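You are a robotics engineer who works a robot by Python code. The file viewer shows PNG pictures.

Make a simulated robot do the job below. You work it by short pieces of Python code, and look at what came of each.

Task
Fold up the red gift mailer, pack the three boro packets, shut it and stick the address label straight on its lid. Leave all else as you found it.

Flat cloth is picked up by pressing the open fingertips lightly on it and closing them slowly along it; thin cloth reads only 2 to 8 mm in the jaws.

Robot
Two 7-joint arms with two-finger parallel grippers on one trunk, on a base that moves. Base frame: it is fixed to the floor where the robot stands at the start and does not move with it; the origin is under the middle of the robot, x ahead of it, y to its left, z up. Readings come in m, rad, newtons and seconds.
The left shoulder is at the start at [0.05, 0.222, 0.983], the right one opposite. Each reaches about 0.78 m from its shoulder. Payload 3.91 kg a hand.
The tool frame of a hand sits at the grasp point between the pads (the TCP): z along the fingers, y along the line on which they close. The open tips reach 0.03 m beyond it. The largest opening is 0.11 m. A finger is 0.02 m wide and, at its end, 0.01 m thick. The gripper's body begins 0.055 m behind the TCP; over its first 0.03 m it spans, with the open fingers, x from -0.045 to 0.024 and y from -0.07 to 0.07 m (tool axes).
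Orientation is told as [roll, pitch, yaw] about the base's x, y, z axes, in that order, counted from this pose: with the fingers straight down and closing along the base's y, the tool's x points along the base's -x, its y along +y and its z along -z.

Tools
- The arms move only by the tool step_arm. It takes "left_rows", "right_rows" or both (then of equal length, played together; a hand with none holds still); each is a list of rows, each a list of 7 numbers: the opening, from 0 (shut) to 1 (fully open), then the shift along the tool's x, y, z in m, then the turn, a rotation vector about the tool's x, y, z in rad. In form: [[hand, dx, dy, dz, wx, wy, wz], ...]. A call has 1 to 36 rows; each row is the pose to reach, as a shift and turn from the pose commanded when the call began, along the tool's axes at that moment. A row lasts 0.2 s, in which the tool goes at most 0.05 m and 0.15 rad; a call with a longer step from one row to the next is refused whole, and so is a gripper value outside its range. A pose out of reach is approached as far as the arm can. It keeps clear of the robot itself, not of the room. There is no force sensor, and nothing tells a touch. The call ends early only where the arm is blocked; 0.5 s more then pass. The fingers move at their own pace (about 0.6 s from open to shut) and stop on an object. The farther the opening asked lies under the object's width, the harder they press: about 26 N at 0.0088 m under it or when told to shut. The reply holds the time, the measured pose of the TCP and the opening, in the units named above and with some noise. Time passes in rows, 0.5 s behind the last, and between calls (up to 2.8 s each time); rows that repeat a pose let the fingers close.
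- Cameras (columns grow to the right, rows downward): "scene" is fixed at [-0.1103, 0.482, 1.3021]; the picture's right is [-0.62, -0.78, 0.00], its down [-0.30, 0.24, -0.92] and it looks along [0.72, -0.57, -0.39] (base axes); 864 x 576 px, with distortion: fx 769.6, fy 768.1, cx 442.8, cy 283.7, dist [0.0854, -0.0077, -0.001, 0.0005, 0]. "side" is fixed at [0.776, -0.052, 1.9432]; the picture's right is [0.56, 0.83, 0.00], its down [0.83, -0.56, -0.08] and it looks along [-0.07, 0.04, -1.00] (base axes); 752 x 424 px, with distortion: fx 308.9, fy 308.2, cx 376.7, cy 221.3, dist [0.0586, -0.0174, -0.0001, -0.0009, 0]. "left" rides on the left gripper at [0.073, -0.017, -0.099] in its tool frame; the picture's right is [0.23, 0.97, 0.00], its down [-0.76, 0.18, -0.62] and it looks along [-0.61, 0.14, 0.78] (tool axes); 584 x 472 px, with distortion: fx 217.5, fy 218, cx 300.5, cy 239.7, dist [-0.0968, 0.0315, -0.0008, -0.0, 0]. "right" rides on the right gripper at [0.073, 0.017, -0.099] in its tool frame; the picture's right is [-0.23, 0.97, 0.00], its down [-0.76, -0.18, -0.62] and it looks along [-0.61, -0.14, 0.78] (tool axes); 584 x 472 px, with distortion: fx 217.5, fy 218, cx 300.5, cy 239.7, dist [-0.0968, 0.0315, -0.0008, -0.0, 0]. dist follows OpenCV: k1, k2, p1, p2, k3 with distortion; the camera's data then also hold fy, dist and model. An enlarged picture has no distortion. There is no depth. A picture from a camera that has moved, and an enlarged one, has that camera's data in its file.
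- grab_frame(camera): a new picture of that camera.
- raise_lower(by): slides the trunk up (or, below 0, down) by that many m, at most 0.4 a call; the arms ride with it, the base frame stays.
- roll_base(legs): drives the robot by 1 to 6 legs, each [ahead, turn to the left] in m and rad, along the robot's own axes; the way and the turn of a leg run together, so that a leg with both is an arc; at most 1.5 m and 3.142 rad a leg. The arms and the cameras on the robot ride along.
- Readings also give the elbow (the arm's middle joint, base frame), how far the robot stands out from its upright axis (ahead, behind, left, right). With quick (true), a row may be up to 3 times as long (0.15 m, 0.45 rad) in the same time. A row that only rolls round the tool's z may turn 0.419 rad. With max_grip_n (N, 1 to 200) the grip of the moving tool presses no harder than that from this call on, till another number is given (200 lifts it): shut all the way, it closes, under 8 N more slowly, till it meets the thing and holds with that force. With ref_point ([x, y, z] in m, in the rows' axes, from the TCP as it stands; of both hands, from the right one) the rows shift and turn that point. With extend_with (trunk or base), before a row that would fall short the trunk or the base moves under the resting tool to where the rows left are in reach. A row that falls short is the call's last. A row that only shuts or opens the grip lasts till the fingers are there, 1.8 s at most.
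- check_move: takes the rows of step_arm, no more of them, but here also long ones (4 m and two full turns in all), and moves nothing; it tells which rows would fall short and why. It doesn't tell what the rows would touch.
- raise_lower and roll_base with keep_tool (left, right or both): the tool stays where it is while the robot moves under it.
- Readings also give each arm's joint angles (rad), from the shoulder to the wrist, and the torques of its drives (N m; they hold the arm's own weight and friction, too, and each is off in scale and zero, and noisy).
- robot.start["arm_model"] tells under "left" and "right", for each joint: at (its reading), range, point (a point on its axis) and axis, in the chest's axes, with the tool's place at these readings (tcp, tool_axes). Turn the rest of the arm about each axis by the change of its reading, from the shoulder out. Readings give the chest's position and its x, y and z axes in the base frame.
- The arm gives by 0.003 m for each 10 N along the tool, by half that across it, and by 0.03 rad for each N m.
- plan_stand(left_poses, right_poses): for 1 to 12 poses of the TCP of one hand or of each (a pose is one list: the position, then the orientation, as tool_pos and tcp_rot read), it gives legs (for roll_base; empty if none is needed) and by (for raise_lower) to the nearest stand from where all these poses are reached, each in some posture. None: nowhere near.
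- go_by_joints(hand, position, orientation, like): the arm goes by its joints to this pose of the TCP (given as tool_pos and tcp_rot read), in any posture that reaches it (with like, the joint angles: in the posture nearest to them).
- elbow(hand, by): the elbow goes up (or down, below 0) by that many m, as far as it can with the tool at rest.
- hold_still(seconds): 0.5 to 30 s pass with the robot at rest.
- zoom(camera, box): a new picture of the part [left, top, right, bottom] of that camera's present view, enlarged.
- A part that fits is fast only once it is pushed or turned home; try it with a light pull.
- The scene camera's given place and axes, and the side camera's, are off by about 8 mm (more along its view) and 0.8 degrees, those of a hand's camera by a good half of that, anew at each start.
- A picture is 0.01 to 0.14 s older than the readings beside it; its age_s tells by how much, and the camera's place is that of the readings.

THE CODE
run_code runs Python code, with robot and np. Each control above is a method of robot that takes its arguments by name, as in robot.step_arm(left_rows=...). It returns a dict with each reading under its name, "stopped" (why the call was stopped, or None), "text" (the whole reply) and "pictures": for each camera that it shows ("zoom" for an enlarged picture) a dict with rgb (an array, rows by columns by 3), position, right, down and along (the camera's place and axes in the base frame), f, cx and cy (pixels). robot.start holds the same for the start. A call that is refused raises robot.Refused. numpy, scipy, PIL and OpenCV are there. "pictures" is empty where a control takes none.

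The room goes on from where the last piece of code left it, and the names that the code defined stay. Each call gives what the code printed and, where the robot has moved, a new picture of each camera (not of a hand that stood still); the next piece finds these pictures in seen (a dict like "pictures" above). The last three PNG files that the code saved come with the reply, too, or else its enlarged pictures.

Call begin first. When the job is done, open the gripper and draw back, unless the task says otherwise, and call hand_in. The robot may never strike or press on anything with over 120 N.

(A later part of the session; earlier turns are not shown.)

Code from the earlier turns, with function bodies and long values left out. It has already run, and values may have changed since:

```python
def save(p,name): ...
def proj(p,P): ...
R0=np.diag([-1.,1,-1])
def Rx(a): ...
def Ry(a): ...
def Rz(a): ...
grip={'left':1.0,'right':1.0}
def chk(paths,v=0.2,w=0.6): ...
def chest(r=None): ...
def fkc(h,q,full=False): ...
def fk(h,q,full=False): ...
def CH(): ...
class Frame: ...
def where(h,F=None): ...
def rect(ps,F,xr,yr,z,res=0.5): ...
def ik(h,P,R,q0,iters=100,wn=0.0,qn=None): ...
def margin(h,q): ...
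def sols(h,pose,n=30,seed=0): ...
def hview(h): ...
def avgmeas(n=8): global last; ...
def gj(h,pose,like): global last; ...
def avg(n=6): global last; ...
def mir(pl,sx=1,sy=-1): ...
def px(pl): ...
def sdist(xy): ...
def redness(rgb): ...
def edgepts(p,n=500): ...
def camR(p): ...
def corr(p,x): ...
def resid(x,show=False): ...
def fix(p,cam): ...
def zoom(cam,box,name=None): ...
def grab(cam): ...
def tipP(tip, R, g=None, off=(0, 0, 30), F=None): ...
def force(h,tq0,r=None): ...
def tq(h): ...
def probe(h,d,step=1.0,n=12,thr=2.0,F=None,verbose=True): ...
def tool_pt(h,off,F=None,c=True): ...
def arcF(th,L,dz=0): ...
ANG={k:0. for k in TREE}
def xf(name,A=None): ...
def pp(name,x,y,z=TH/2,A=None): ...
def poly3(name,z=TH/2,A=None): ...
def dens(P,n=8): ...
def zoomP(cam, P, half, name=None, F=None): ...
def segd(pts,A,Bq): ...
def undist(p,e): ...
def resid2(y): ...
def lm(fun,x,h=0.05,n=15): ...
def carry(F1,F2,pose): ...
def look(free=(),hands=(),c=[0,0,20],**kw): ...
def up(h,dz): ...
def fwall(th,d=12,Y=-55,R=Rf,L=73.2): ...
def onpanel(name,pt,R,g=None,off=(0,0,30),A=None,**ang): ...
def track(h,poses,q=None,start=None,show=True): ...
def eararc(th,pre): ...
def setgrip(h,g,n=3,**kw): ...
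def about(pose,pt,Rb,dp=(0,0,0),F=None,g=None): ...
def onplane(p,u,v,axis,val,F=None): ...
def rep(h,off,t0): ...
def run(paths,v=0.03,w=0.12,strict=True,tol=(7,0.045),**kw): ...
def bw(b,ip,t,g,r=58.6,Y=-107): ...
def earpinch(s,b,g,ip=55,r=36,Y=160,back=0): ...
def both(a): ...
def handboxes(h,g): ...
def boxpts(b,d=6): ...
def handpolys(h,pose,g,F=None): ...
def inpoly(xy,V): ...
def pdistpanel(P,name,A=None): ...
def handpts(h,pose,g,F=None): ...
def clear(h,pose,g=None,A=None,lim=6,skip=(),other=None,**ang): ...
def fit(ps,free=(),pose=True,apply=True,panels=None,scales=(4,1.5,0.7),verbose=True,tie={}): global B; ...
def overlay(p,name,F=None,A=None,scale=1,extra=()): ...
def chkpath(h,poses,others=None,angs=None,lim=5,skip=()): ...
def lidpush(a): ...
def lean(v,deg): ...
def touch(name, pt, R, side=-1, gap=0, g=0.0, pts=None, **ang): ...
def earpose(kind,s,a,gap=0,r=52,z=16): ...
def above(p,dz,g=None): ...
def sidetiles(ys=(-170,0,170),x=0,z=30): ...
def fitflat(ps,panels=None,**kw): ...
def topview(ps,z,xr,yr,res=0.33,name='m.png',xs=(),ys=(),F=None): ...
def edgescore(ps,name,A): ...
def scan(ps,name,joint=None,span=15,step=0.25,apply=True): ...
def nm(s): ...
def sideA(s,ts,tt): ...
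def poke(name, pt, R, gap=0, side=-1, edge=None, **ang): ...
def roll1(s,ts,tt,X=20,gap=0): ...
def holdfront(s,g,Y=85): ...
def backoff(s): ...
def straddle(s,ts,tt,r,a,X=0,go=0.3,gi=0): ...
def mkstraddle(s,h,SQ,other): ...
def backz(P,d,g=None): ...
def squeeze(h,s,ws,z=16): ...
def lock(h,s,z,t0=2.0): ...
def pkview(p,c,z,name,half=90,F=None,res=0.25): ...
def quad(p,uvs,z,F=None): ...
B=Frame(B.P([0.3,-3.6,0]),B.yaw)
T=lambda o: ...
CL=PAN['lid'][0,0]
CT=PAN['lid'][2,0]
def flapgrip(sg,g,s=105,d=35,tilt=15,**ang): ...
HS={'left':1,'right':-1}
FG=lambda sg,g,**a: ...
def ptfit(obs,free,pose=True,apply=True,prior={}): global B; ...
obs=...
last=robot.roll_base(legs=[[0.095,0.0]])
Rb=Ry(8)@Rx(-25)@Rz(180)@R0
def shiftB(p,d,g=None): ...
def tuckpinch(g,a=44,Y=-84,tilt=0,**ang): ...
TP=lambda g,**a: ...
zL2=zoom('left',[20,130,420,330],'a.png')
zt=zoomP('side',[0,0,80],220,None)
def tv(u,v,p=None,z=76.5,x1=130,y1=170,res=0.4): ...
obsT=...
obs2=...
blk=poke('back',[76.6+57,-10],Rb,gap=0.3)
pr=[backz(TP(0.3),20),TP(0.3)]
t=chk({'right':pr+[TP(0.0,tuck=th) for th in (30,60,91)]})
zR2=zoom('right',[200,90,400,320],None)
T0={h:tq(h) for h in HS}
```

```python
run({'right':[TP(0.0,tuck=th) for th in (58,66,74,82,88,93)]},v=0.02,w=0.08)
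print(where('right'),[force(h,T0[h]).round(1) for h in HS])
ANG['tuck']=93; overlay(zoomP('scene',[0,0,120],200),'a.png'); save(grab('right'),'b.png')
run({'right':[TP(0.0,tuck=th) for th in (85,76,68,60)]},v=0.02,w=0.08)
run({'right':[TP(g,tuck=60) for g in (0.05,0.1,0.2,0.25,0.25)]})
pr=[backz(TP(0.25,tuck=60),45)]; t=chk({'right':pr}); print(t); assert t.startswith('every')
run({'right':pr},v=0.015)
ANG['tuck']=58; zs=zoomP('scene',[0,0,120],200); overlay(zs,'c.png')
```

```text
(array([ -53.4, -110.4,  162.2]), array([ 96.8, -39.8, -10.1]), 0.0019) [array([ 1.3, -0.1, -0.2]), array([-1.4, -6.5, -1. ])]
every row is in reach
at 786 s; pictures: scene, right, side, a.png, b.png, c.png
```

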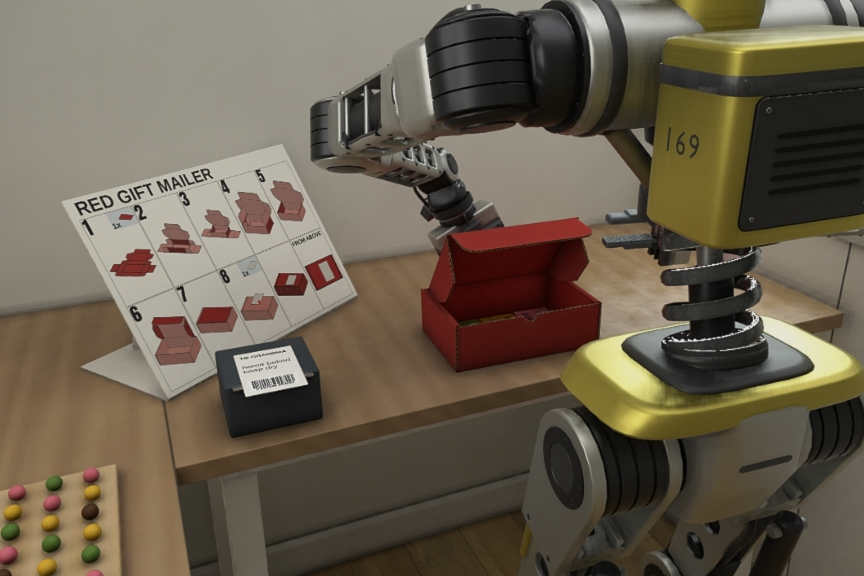

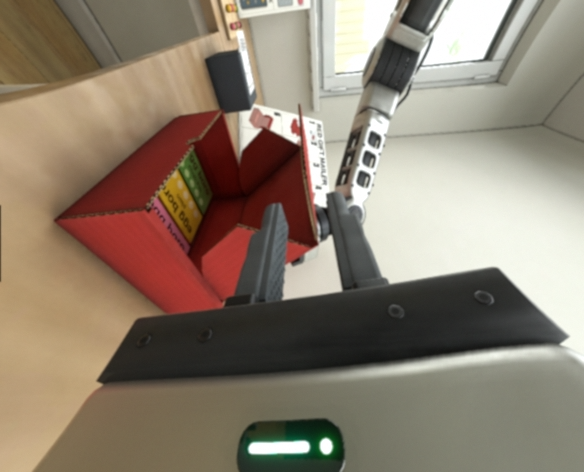

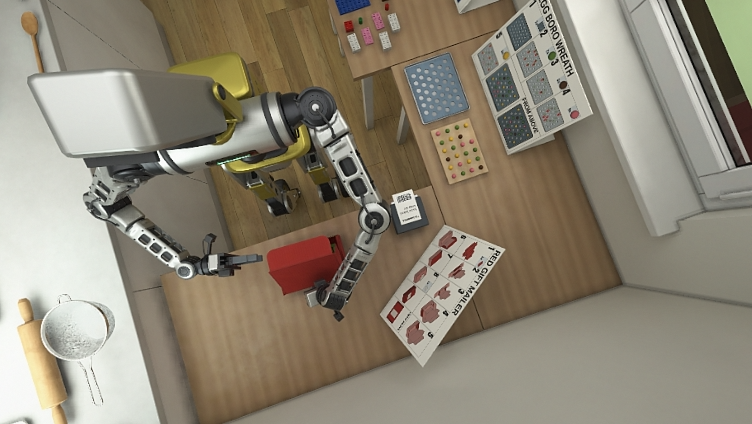

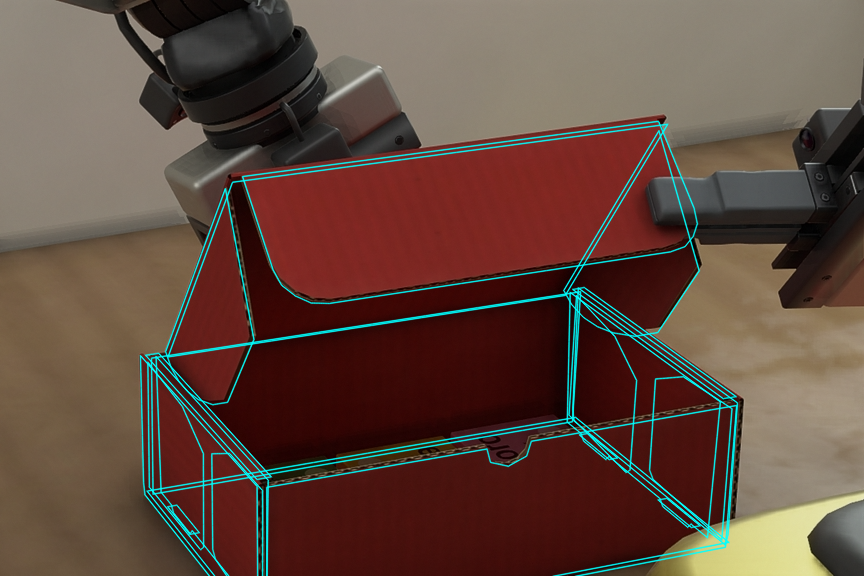

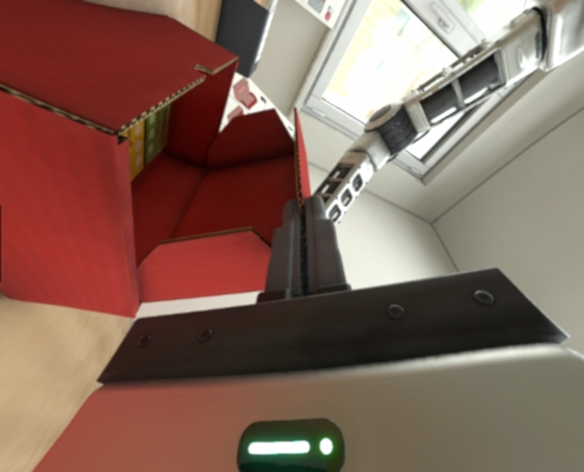

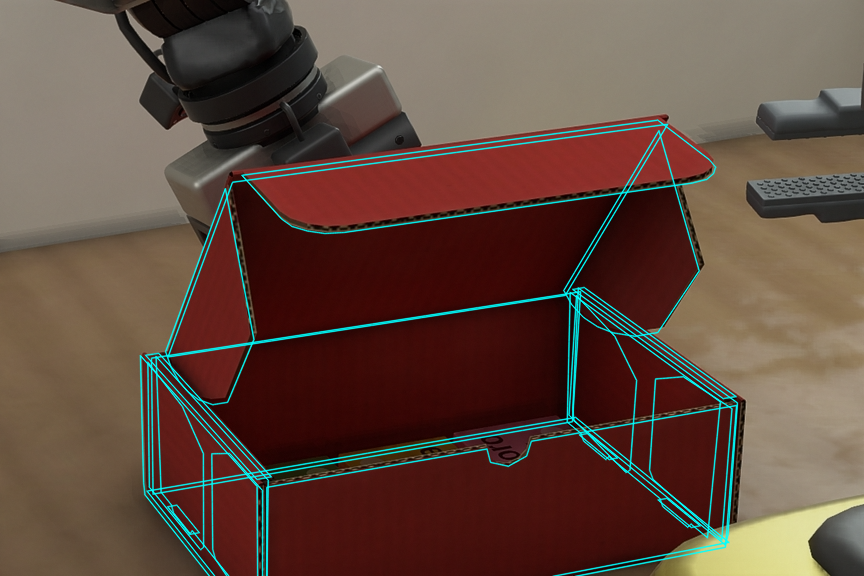

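```python
def Vpose(lid,tuck,a=42,b=42,Y=-12,press=0.6,rot=0):
    A={**ANG,'lid':lid,'tuck':tuck}
    P1=pp('lid',CT-b,Y,press,A); P2=pp('tuck',CT+a,Y,press,A)
    y=(P2-P1); w=np.linalg.norm(y); y/=w; x=np.array([0,-1.,0]); z=np.cross(x,y)
    return tipP((P1+P2)/2,np.c_[x,y,z],w/110)
seqV=[(35.7,57),(39,63),(42,70),(45,77),(48,85),(50,92),(52,100),(54,107),(58,107),(62,107),(66.5,107)]
for l,t_ in seqV:
    p_=Vpose(l,t_); print(l,t_,B.inv(p_[0]).round(0),(B.R.T@p_[1])[:,2].round(2),round(p_[2],3),'tip',pp('tuck',365.9,0,0,{**ANG,'lid':l,'tuck':t_}).round(1),[c for c in clear('right',p_,other=blk,lid=l,tuck=t_) if not(c[0][:3]=='tip' and c[1] in('lid','tuck'))])
v0_=Vpose(*seqV[0])
pr=[B.pose([-50,-210,250],Rz(90)@Ry(-55)@R0,0.7),B.pose([-20,-120,290],Rz(90)@Ry(-15)@R0,0.75),backz(v0_,45,0.75),backz(v0_,3,0.75)]
chkpath('right',pr,others=blk,lim=8); print(chk({'right':pr})); q,ok=track('right',pr+[Vpose(*s) for s in seqV[2::2]])
print(B.inv(fk('left',np.array(last['left_joint angles']),True)[2]).round(0))
```

```text
35.7 57 [-12. -12. 203.] [-0.41 -0.   -0.91] 0.678 tip [-83.3   0.  189.1] [('otherhand', 14.0)]
39 63 [-21. -12. 196.] [-0.3  -0.   -0.95] 0.659 tip [-88.4   0.  173. ] [('otherhand', 15.9)]
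42 70 [-28. -12. 189.] [-0.19 -0.   -0.98] 0.634 tip [-90.6   0.  156.6] []
45 77 [-34. -12. 181.] [-0.08 -0.   -1.  ] 0.607 tip [-90.7   0.  140.8] []
48 85 [-40. -12. 173.] [ 0.04  0.   -1.  ] 0.573 tip [-88.    0.  124.9] []
50 92 [-43. -12. 167.] [ 0.14 -0.   -0.99] 0.541 tip [-83.5   0.  113.9] []
52 100 [-46. -12. 161.] [ 0.24 -0.   -0.97] 0.502 tip [-76.8   0.  103.5] []
54 107 [-48. -12. 155.] [ 0.33 -0.   -0.94] 0.466 tip [-70.1   0.   95.2] []
58 107 [-53. -12. 147.] [ 0.4   0.   -0.92] 0.466 tip [-71.2   0.   85.1] []
62 107 [-58. -12. 138.] [ 0.46  0.   -0.89] 0.466 tip [-71.5   0.   74.9] []
66.5 107 [-63. -12. 127.] [ 0.53 -0.   -0.85] 0.466 tip [-71.1   0.   63.5] []
2 {('otherhand',): 19.8}
3 {('otherhand',): 14.2, ('tipp', 'tuck'): 4.7, ('tipm', 'lid'): 4.0}
every row is in reach
True [ 0.25  1.11 -0.38  2.03  1.96 -1.17 -1.12] m 0.48 elbow [-299. -509.  338.]
True [ 1.04  0.63 -0.92  2.04  1.4  -1.78 -0.33] m 0.23 elbow [-129. -407.  351.]
True [ 1.19  0.08 -1.16  1.26  1.47 -1.98 -0.39] m 0.03 elbow [ -73. -249.  364.]
True [ 1.11  0.1  -1.2   1.32  1.43 -1.92 -0.38] m 0.09 elbow [ -82. -257.  341.]
True [ 1.07  0.18 -1.27  1.58  1.26 -1.81 -0.25] m 0.2 elbow [ -89. -280.  331.]
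True [ 1.05  0.23 -1.37  1.79  1.04 -1.73 -0.11] m 0.27 elbow [ -95. -294.  324.]
True [ 1.03  0.25 -1.47  1.91  0.82 -1.7   0.  ] m 0.31 elbow [ -99. -299.  319.]
True [ 1.01  0.25 -1.59  1.98  0.6  -1.69  0.11] m 0.31 elbow [-104. -299.  311.]
True [ 0.97  0.24 -1.71  2.    0.38 -1.7   0.2 ] m 0.31 elbow [-111. -296.  300.]
[[-354.  134.  467.]
 [-354.  198.  467.]
 [-273.  223.  438.]
 [ -81.  262.  366.]
 [  -9.  213.  329.]
 [ 115.   79.  258.]
 [ 108.   56.  208.]]
at 786 s; pictures: scene, side
```

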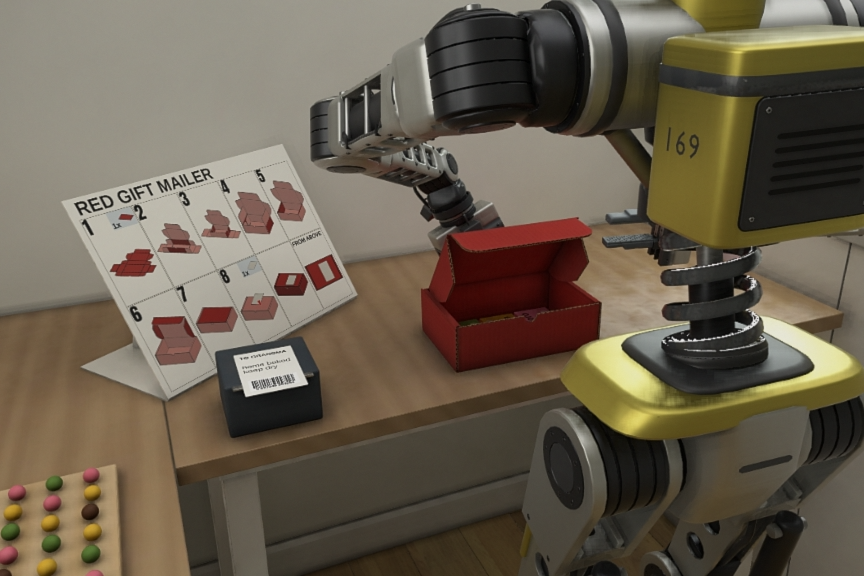

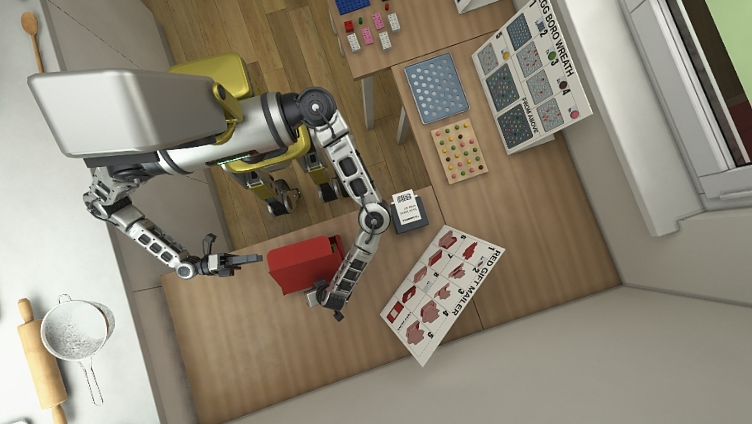

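```python
def Vp(lid,tuck,a=42,**k):
    p_=Vpose(lid,tuck,a=a,**k); tz=np.degrees(np.arcsin((B.R.T@p_[1])[0,2]))
    if tz<0:
        P2=pp('tuck',CT+a,k.get('Y',-12),k.get('press',0.6),{**ANG,'lid':lid,'tuck':tuck})
        p_=about(p_,P2,Ry(tz),g=p_[2])
    return p_
for l,t_ in seqV[:6]:
    p_=Vp(l,t_); print(l,t_,B.inv(p_[0]).round(0),(B.R.T@p_[1])[:,2].round(2),round(p_[2],3),[c for c in clear('right',p_,other=blk,lid=l,tuck=t_)])
v0_=Vp(*seqV[0])
pr=[B.pose([-60,-210,250],Rz(90)@Ry(-55)@R0,v0_[2]),B.pose([-40,-120,275],Rz(90)@Ry(-15)@R0,v0_[2]),backz(v0_,35),backz(v0_,5)]
chkpath('right',pr,others=blk,lim=8); t=chk({'right':pr}); print(t); q,ok=track('right',pr+[Vp(*s) for s in seqV[2::2]])
assert t.startswith('every')
run({'right':pr[:3]},v=0.03,w=0.11); run({'right':pr[3:]},v=0.012)
print(where('right'),last['right_joint angles'])
zs=zoomP('scene',[0,0,120],200); overlay(zs,'c.png'); overlay(grab('right'),'b.png',scale=2)
```

```text
35.7 57 [-21. -12. 220.] [-0.  0. -1.] 0.678 [('tipp', 'tuck', -0.6)]
39 63 [-28. -12. 208.] [-0. -0. -1.] 0.659 [('tipp', 'tuck', -0.6)]
42 70 [-33. -12. 196.] [-0.  0. -1.] 0.634 [('tipp', 'tuck', -0.6)]
45 77 [-37. -12. 184.] [-0. -0. -1.] 0.607 [('tipp', 'tuck', -0.5), ('tipm', 'lid', 3.6)]
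48 85 [-40. -12. 173.] [ 0.04  0.   -1.  ] 0.573 [('tipp', 'tuck', -0.6), ('tipm', 'lid', -0.6)]
50 92 [-43. -12. 167.] [ 0.14 -0.   -0.99] 0.541 [('tipp', 'tuck', -0.6), ('tipm', 'lid', -0.6)]
3 {('tipp', 'tuck'): 5.1}
every row is in reach
True [ 0.2   1.14 -0.36  2.07  1.97 -1.14 -1.13] m 0.45 elbow [-307. -514.  343.]
True [ 0.98  0.65 -0.92  2.12  1.36 -1.77 -0.29] m 0.24 elbow [-140. -412.  339.]
True [ 1.15  0.18 -1.19  1.75  1.2  -1.92 -0.14] m 0.09 elbow [ -79. -280.  354.]
True [ 1.1   0.19 -1.23  1.74  1.14 -1.86 -0.17] m 0.14 elbow [ -85. -283.  341.]
True [ 1.05  0.21 -1.28  1.76  1.09 -1.82 -0.15] m 0.19 elbow [ -93. -288.  326.]
True [ 1.01  0.22 -1.33  1.79  1.01 -1.77 -0.13] m 0.24 elbow [-100. -292.  315.]
True [ 0.99  0.24 -1.43  1.91  0.79 -1.73 -0.02] m 0.28 elbow [-104. -298.  310.]
True [ 0.97  0.25 -1.55  1.98  0.57 -1.72  0.07] m 0.29 elbow [-110. -299.  302.]
True [ 0.93  0.24 -1.68  2.    0.35 -1.71  0.16] m 0.3 elbow [-117. -297.  291.]
(array([-21.9, -12.5, 223.9]), array([-0.1,  0.1, 90.2]), 0.0749) [1.265, 0.236, -1.407, 1.74, 1.288, -1.707, -0.108]
at 793 s; pictures: scene, right, side, c.png, b.png
```

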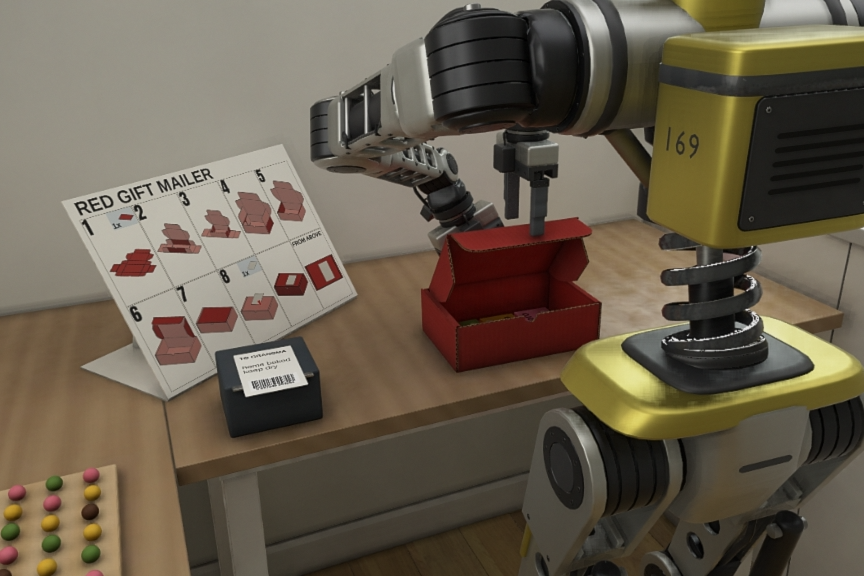

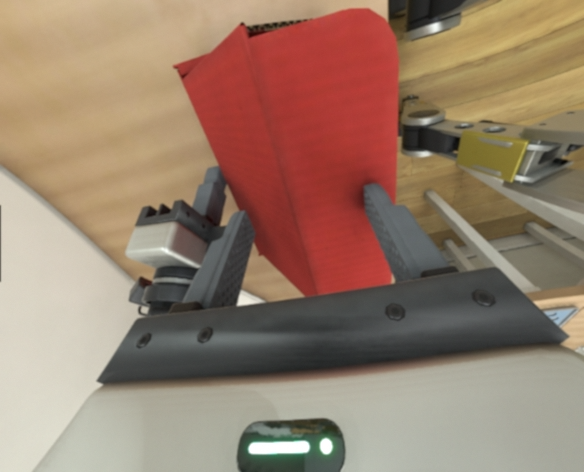

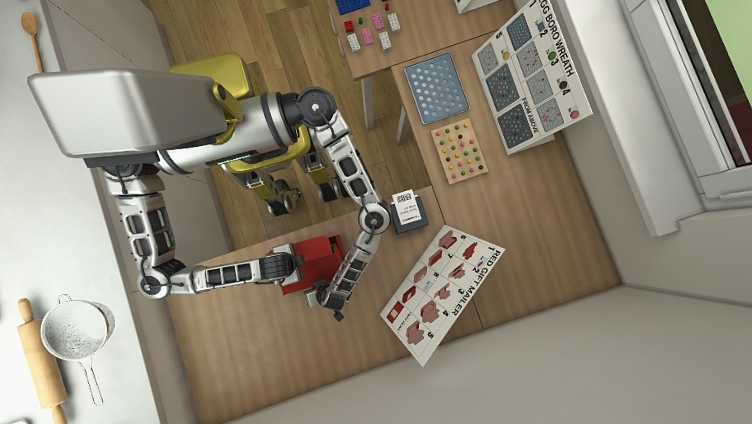

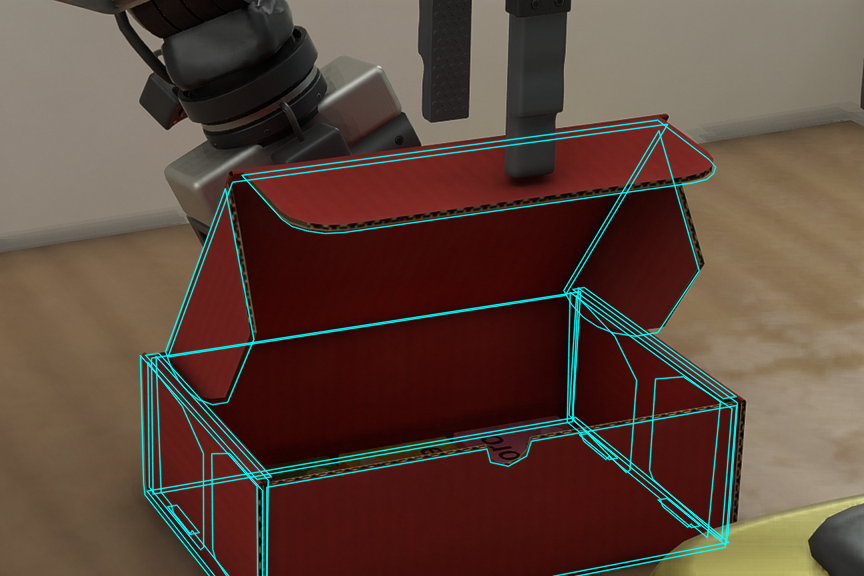

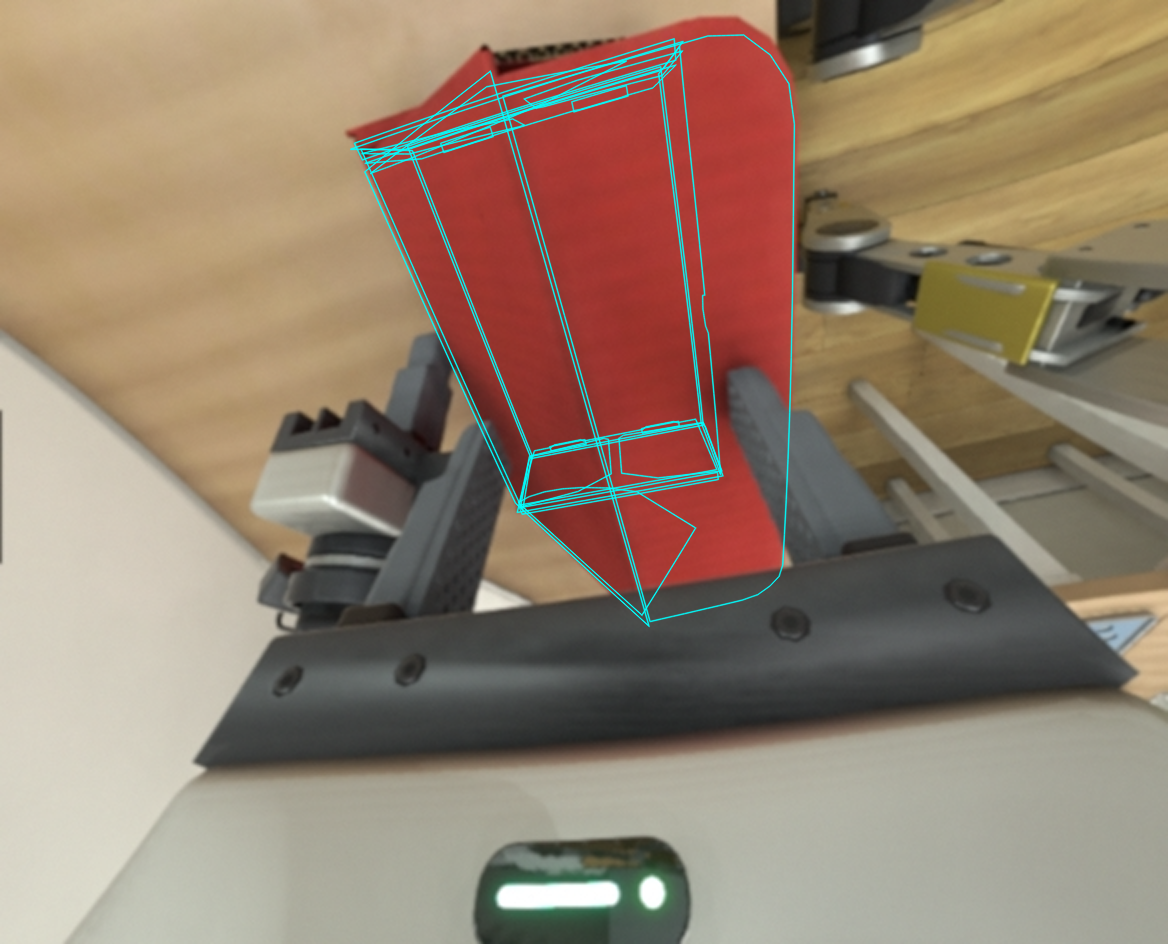

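```python
B=Frame(B.P([0,-2.5,0]),B.yaw)
T0={h:tq(h) for h in HS}
g_=lambda p,g:(p[0],p[1],g)
pr=[Vp(35.7,57),Vp(42,70),Vp(48,85)]
run({'right':[g_(pr[0],grip['right'])]+pr[1:]},v=0.006,w=0.04)
print(where('right'),[force(h,T0[h]).round(1) for h in HS])
ANG.update(lid=48,tuck=85); zs=zoomP('scene',[0,0,100],200); overlay(zs,'c.png'); overlay(grab('right'),'b.png',scale=2)
```

```text
(array([-42.3, -11.8, 174.7]), array([-2.3,  0.2, 90.2]), 0.0636) [array([ 1.,  0., -0.]), array([-2.3, -0.5,  2.5])]
at 795 s; pictures: scene, right, side, c.png, b.png
```

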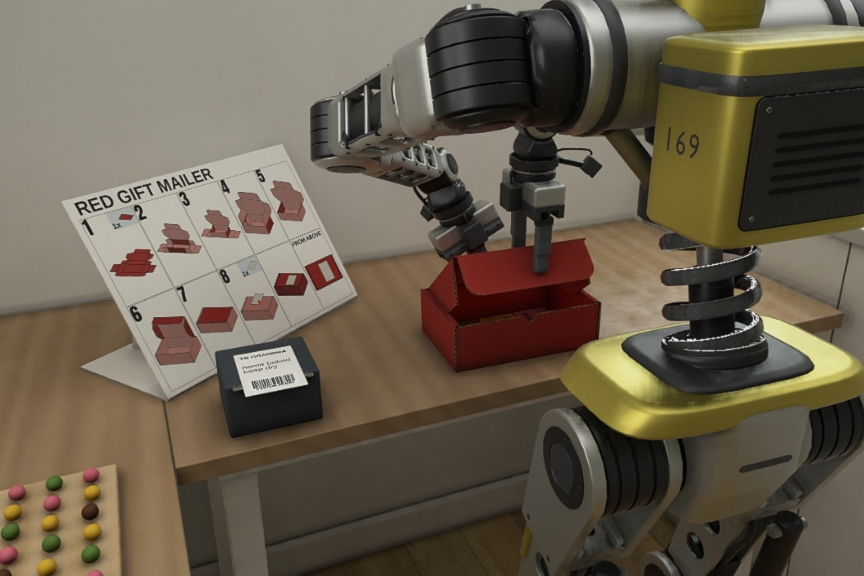

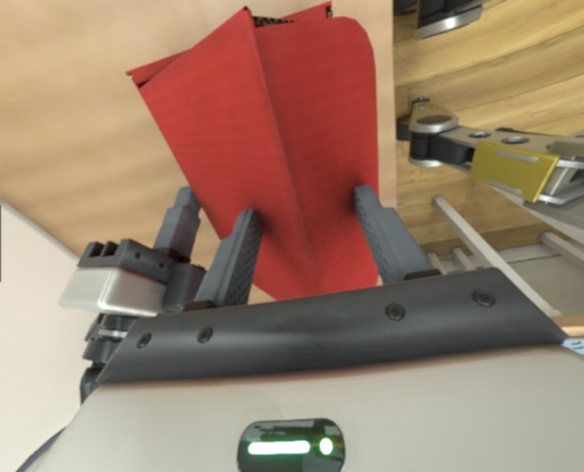

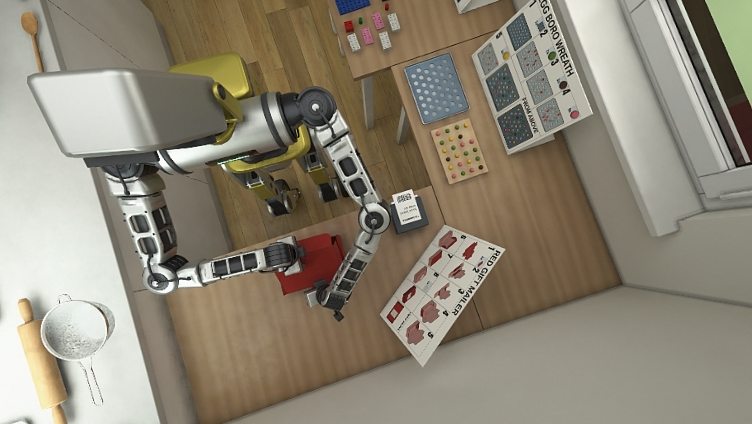

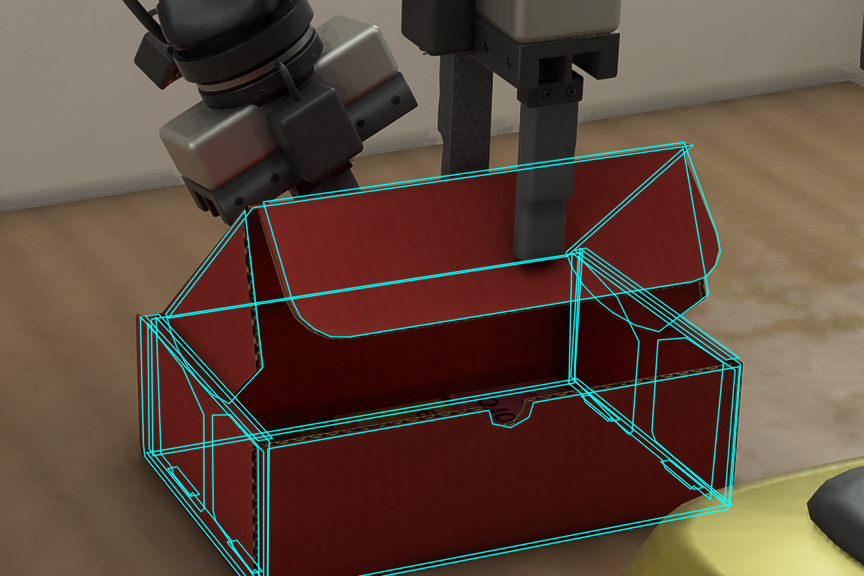

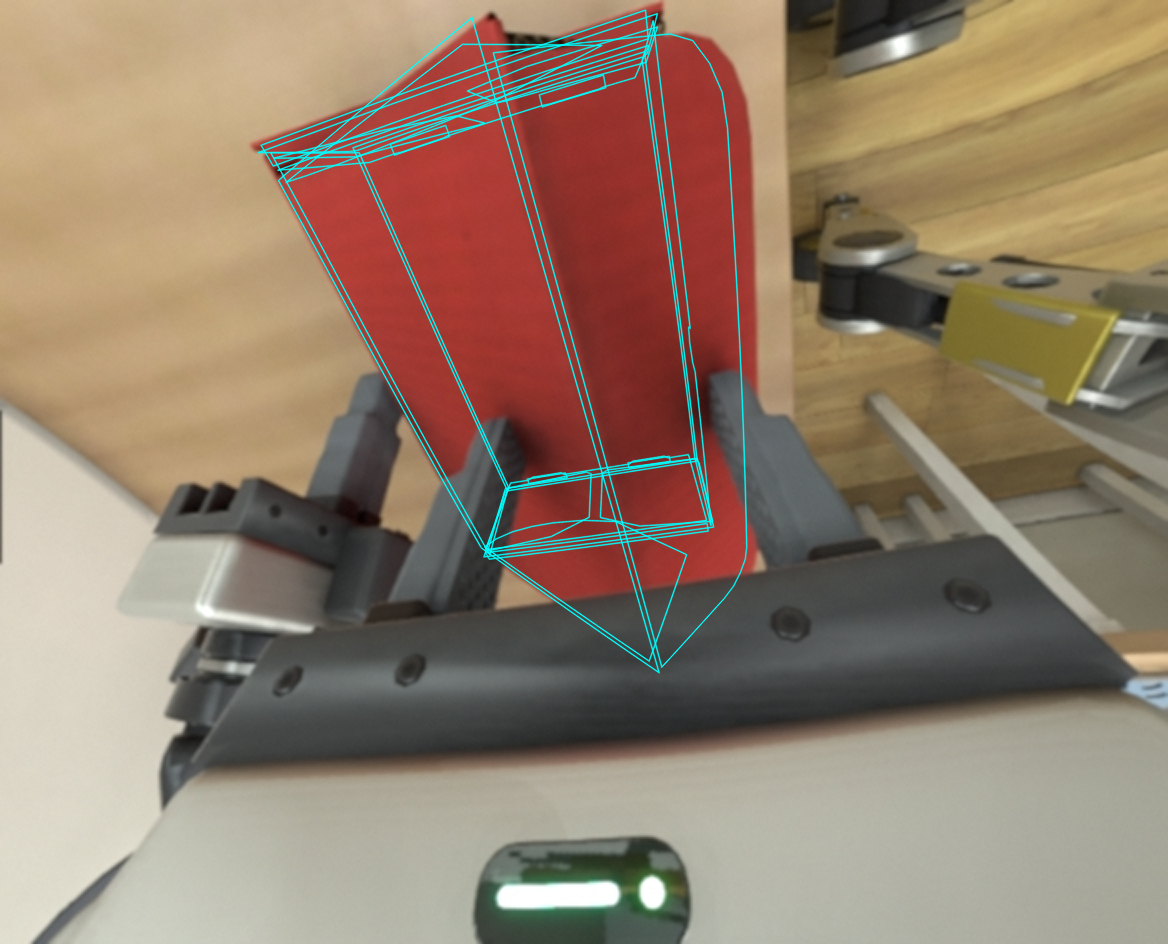

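```python
run({'right':[Vp(50,92),Vp(52,100),Vp(54,107),Vp(54,107)]},v=0.005,w=0.04)
print(where('right'),[force(h,T0[h]).round(1) for h in HS])
ANG.update(lid=54,tuck=107); zs=zoomP('scene',[-20,0,90],170); overlay(zs,'c.png'); zR3=zoom('right',[110,0,450,275]); overlay(zR3,'b.png',scale=1.5)
zt=zoomP('side',[-20,0,80],200,None); topview(zt,76.5,(-130,130),(-170,170),res=0.4,name='a.png',xs=(-77.55,77.55),ys=(-119.4,119.4));
```

```text
(array([-49.3, -11.6, 157. ]), array([-19.2,  -0.1,  90.1]), 0.0519) [array([2.3, 0. , 0. ]), array([-4.7,  0.3,  2. ])]
at 798 s; pictures: scene, right, side, c.png, b.png, a.png
```

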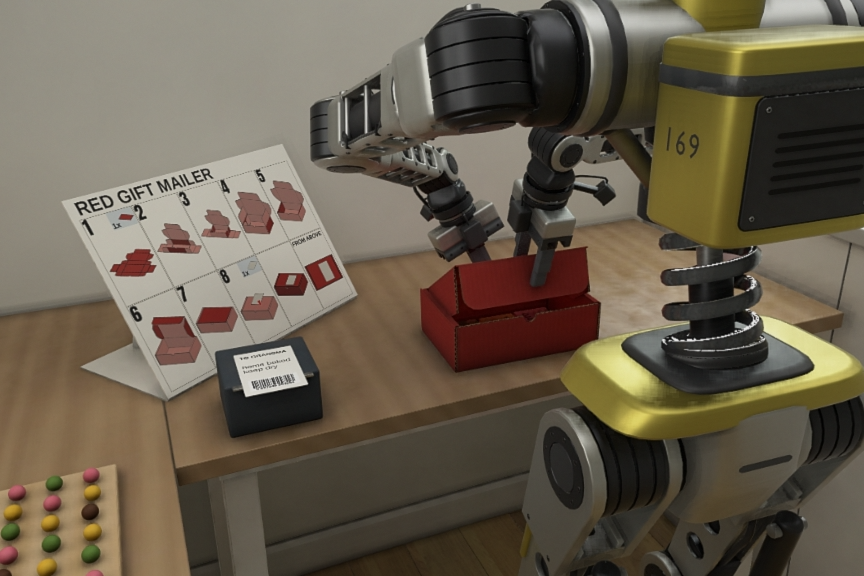

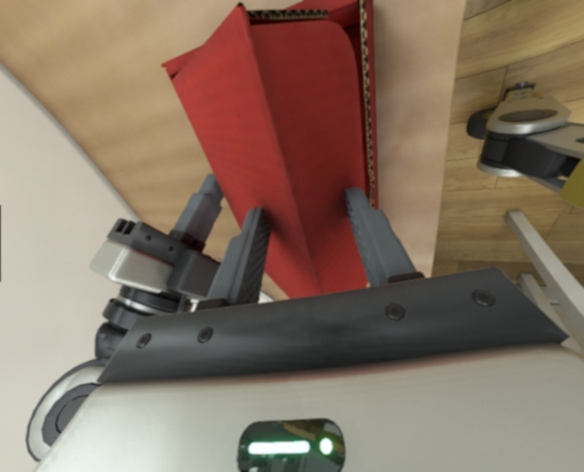

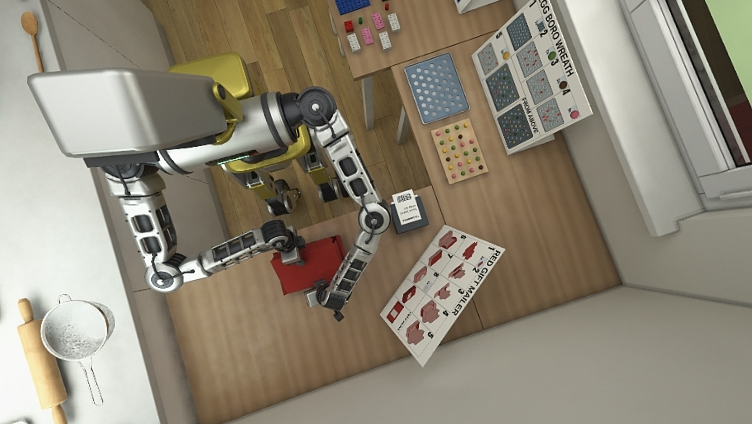

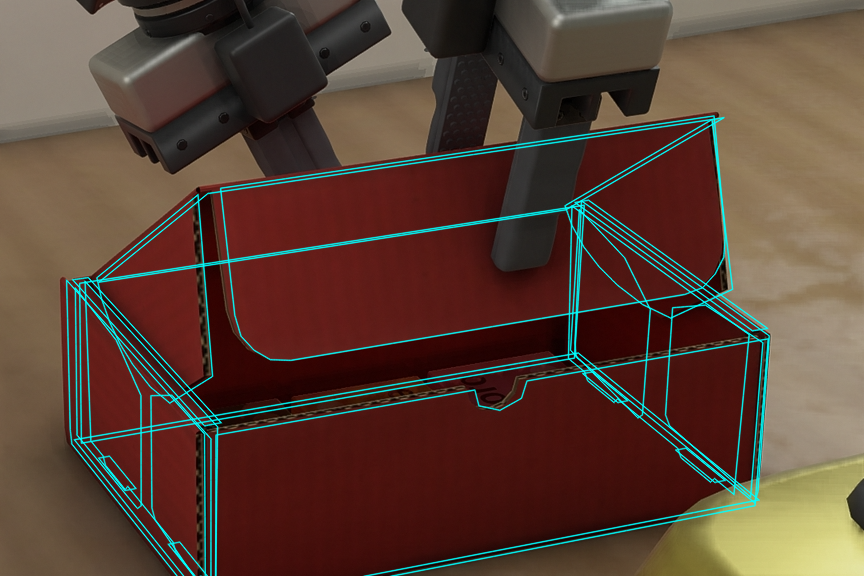

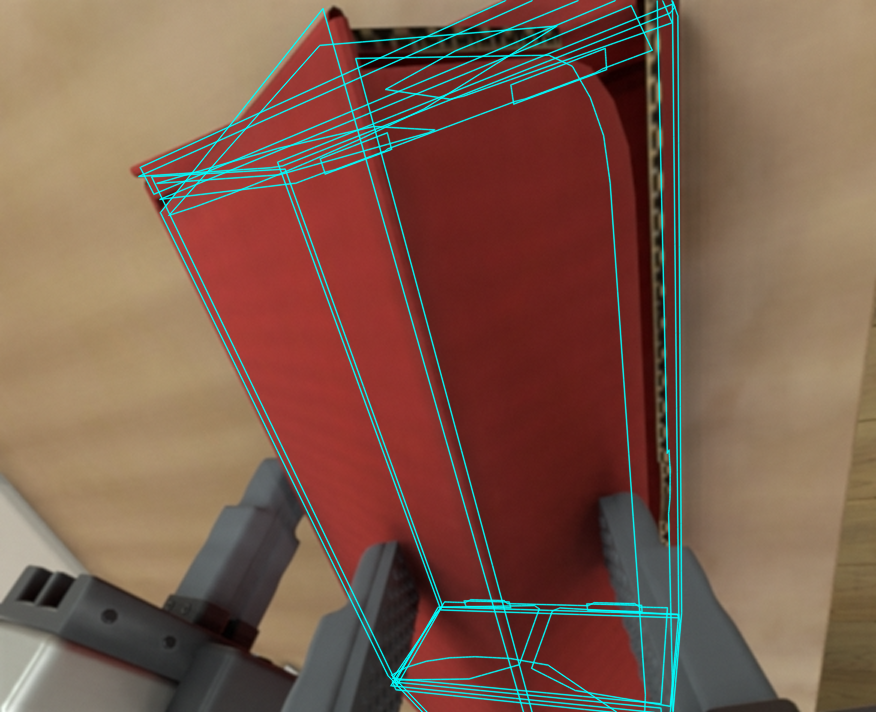

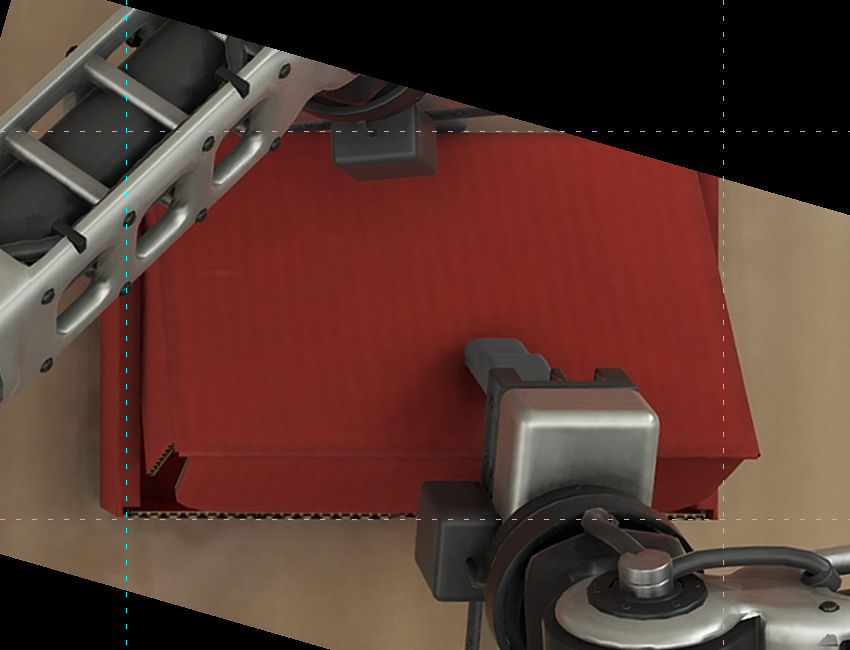

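```python
from scipy.optimize import brentq
gV=grip['right']
def Vf(lid,tuck,a=42):
    b=brentq(lambda b:Vpose(lid,tuck,a=a,b=b)[2]-gV,30,70); return g_(Vpose(lid,tuck,a=a,b=b),gV)
run({'right':[Vf(55,109),Vf(56.5,111),Vf(59.5,111)]},v=0.004,w=0.04)
print(where('right'),[force(h,T0[h]).round(1) for h in HS])
ANG.update(lid=59.5,tuck=108); zs=zoomP('scene',[-20,0,90],170,'c.png'); zR3=zoom('right',[200,0,450,202],'b.png')
zt=zoomP('side',[-50,30,80],120,None); topview(zt,76.5,(-110,-20),(-20,140),res=0.2,name='a.png',xs=(-75,),ys=());
```

```text
(array([-51.2, -12.2, 144.7]), array([-22.9,   0.1,  90.2]), 0.0519) [array([2.4, 0.5, 0.8]), array([-4.4, -0. ,  2.5])]
at 799 s; pictures: scene, right, side, c.png, b.png, a.png
```

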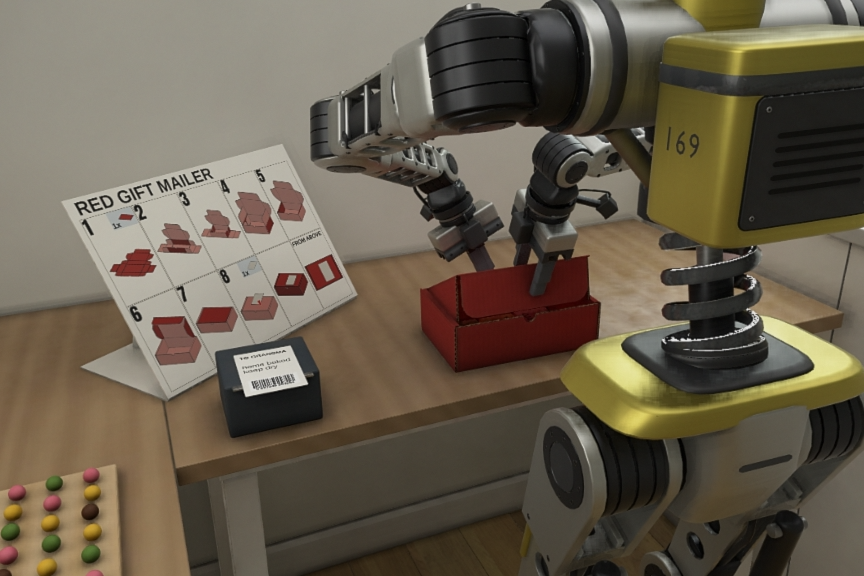

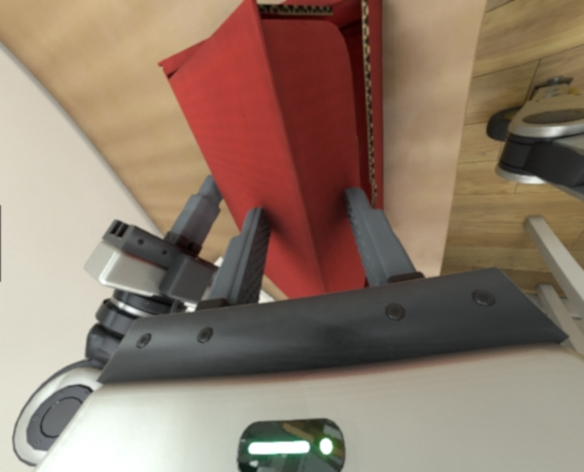

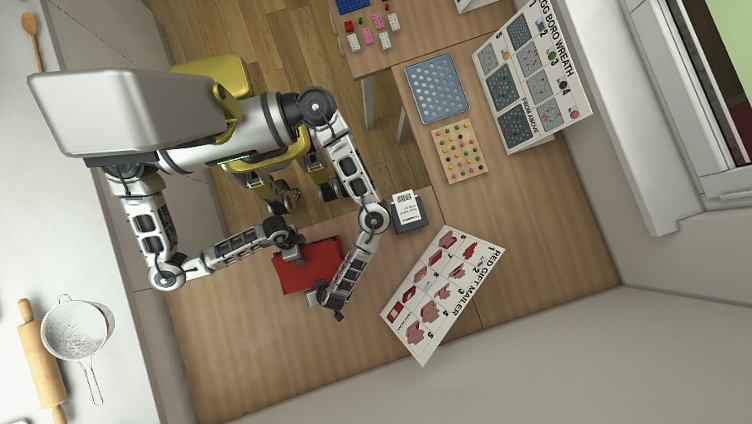

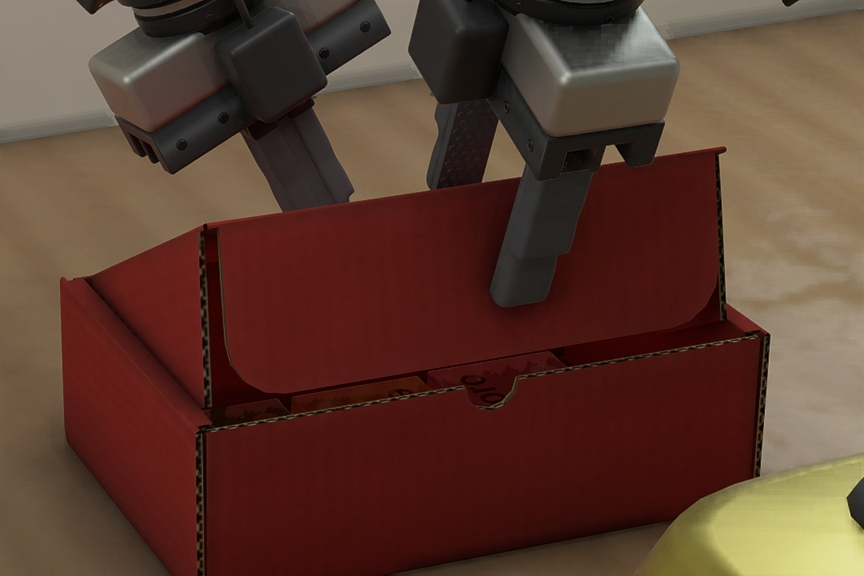

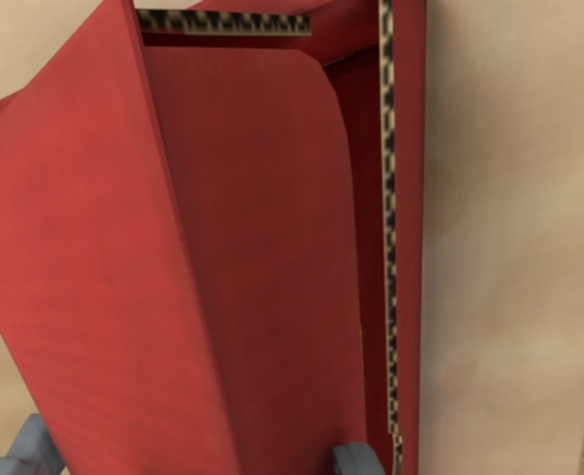

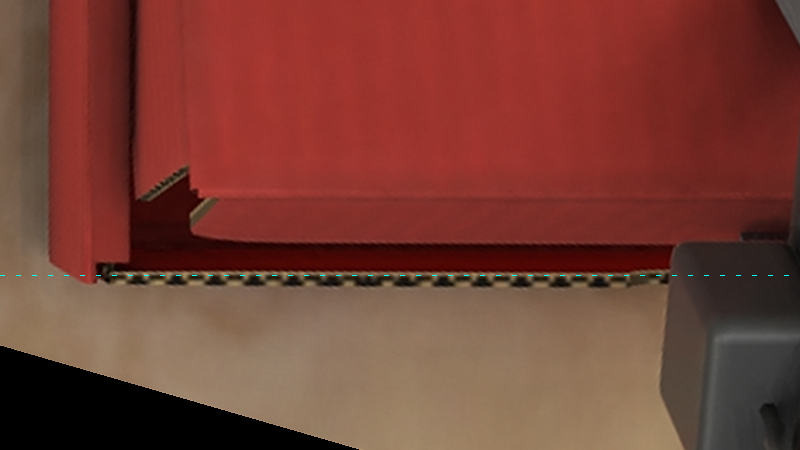

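```python
pr=[Vf(62,110.5),Vf(64.5,109.5),Vf(67,108)]
print([c for c in clear('right',pr[-1],lid=67,tuck=108,lim=8)])
run({'right':pr},v=0.004,w=0.04)
print(where('right'),[force(h,T0[h]).round(1) for h in HS])
ANG.update(lid=67,tuck=104); zs=zoomP('scene',[-20,0,90],170,'c.png'); zR3=zoom('right',[200,0,450,202],'b.png')
```

```text
[('tipp', 'front', 6.9), ('tipp', 'tuck', -0.6), ('tipm', 'lid', -0.6)]
(array([-62.9, -11.2, 127. ]), array([-32.1,   0. ,  89.9]), 0.0516) [array([2.5, 0. , 0.2]), array([-1. , -0.3, -2. ])]
at 801 s; pictures: scene, right, side, c.png, b.png
```

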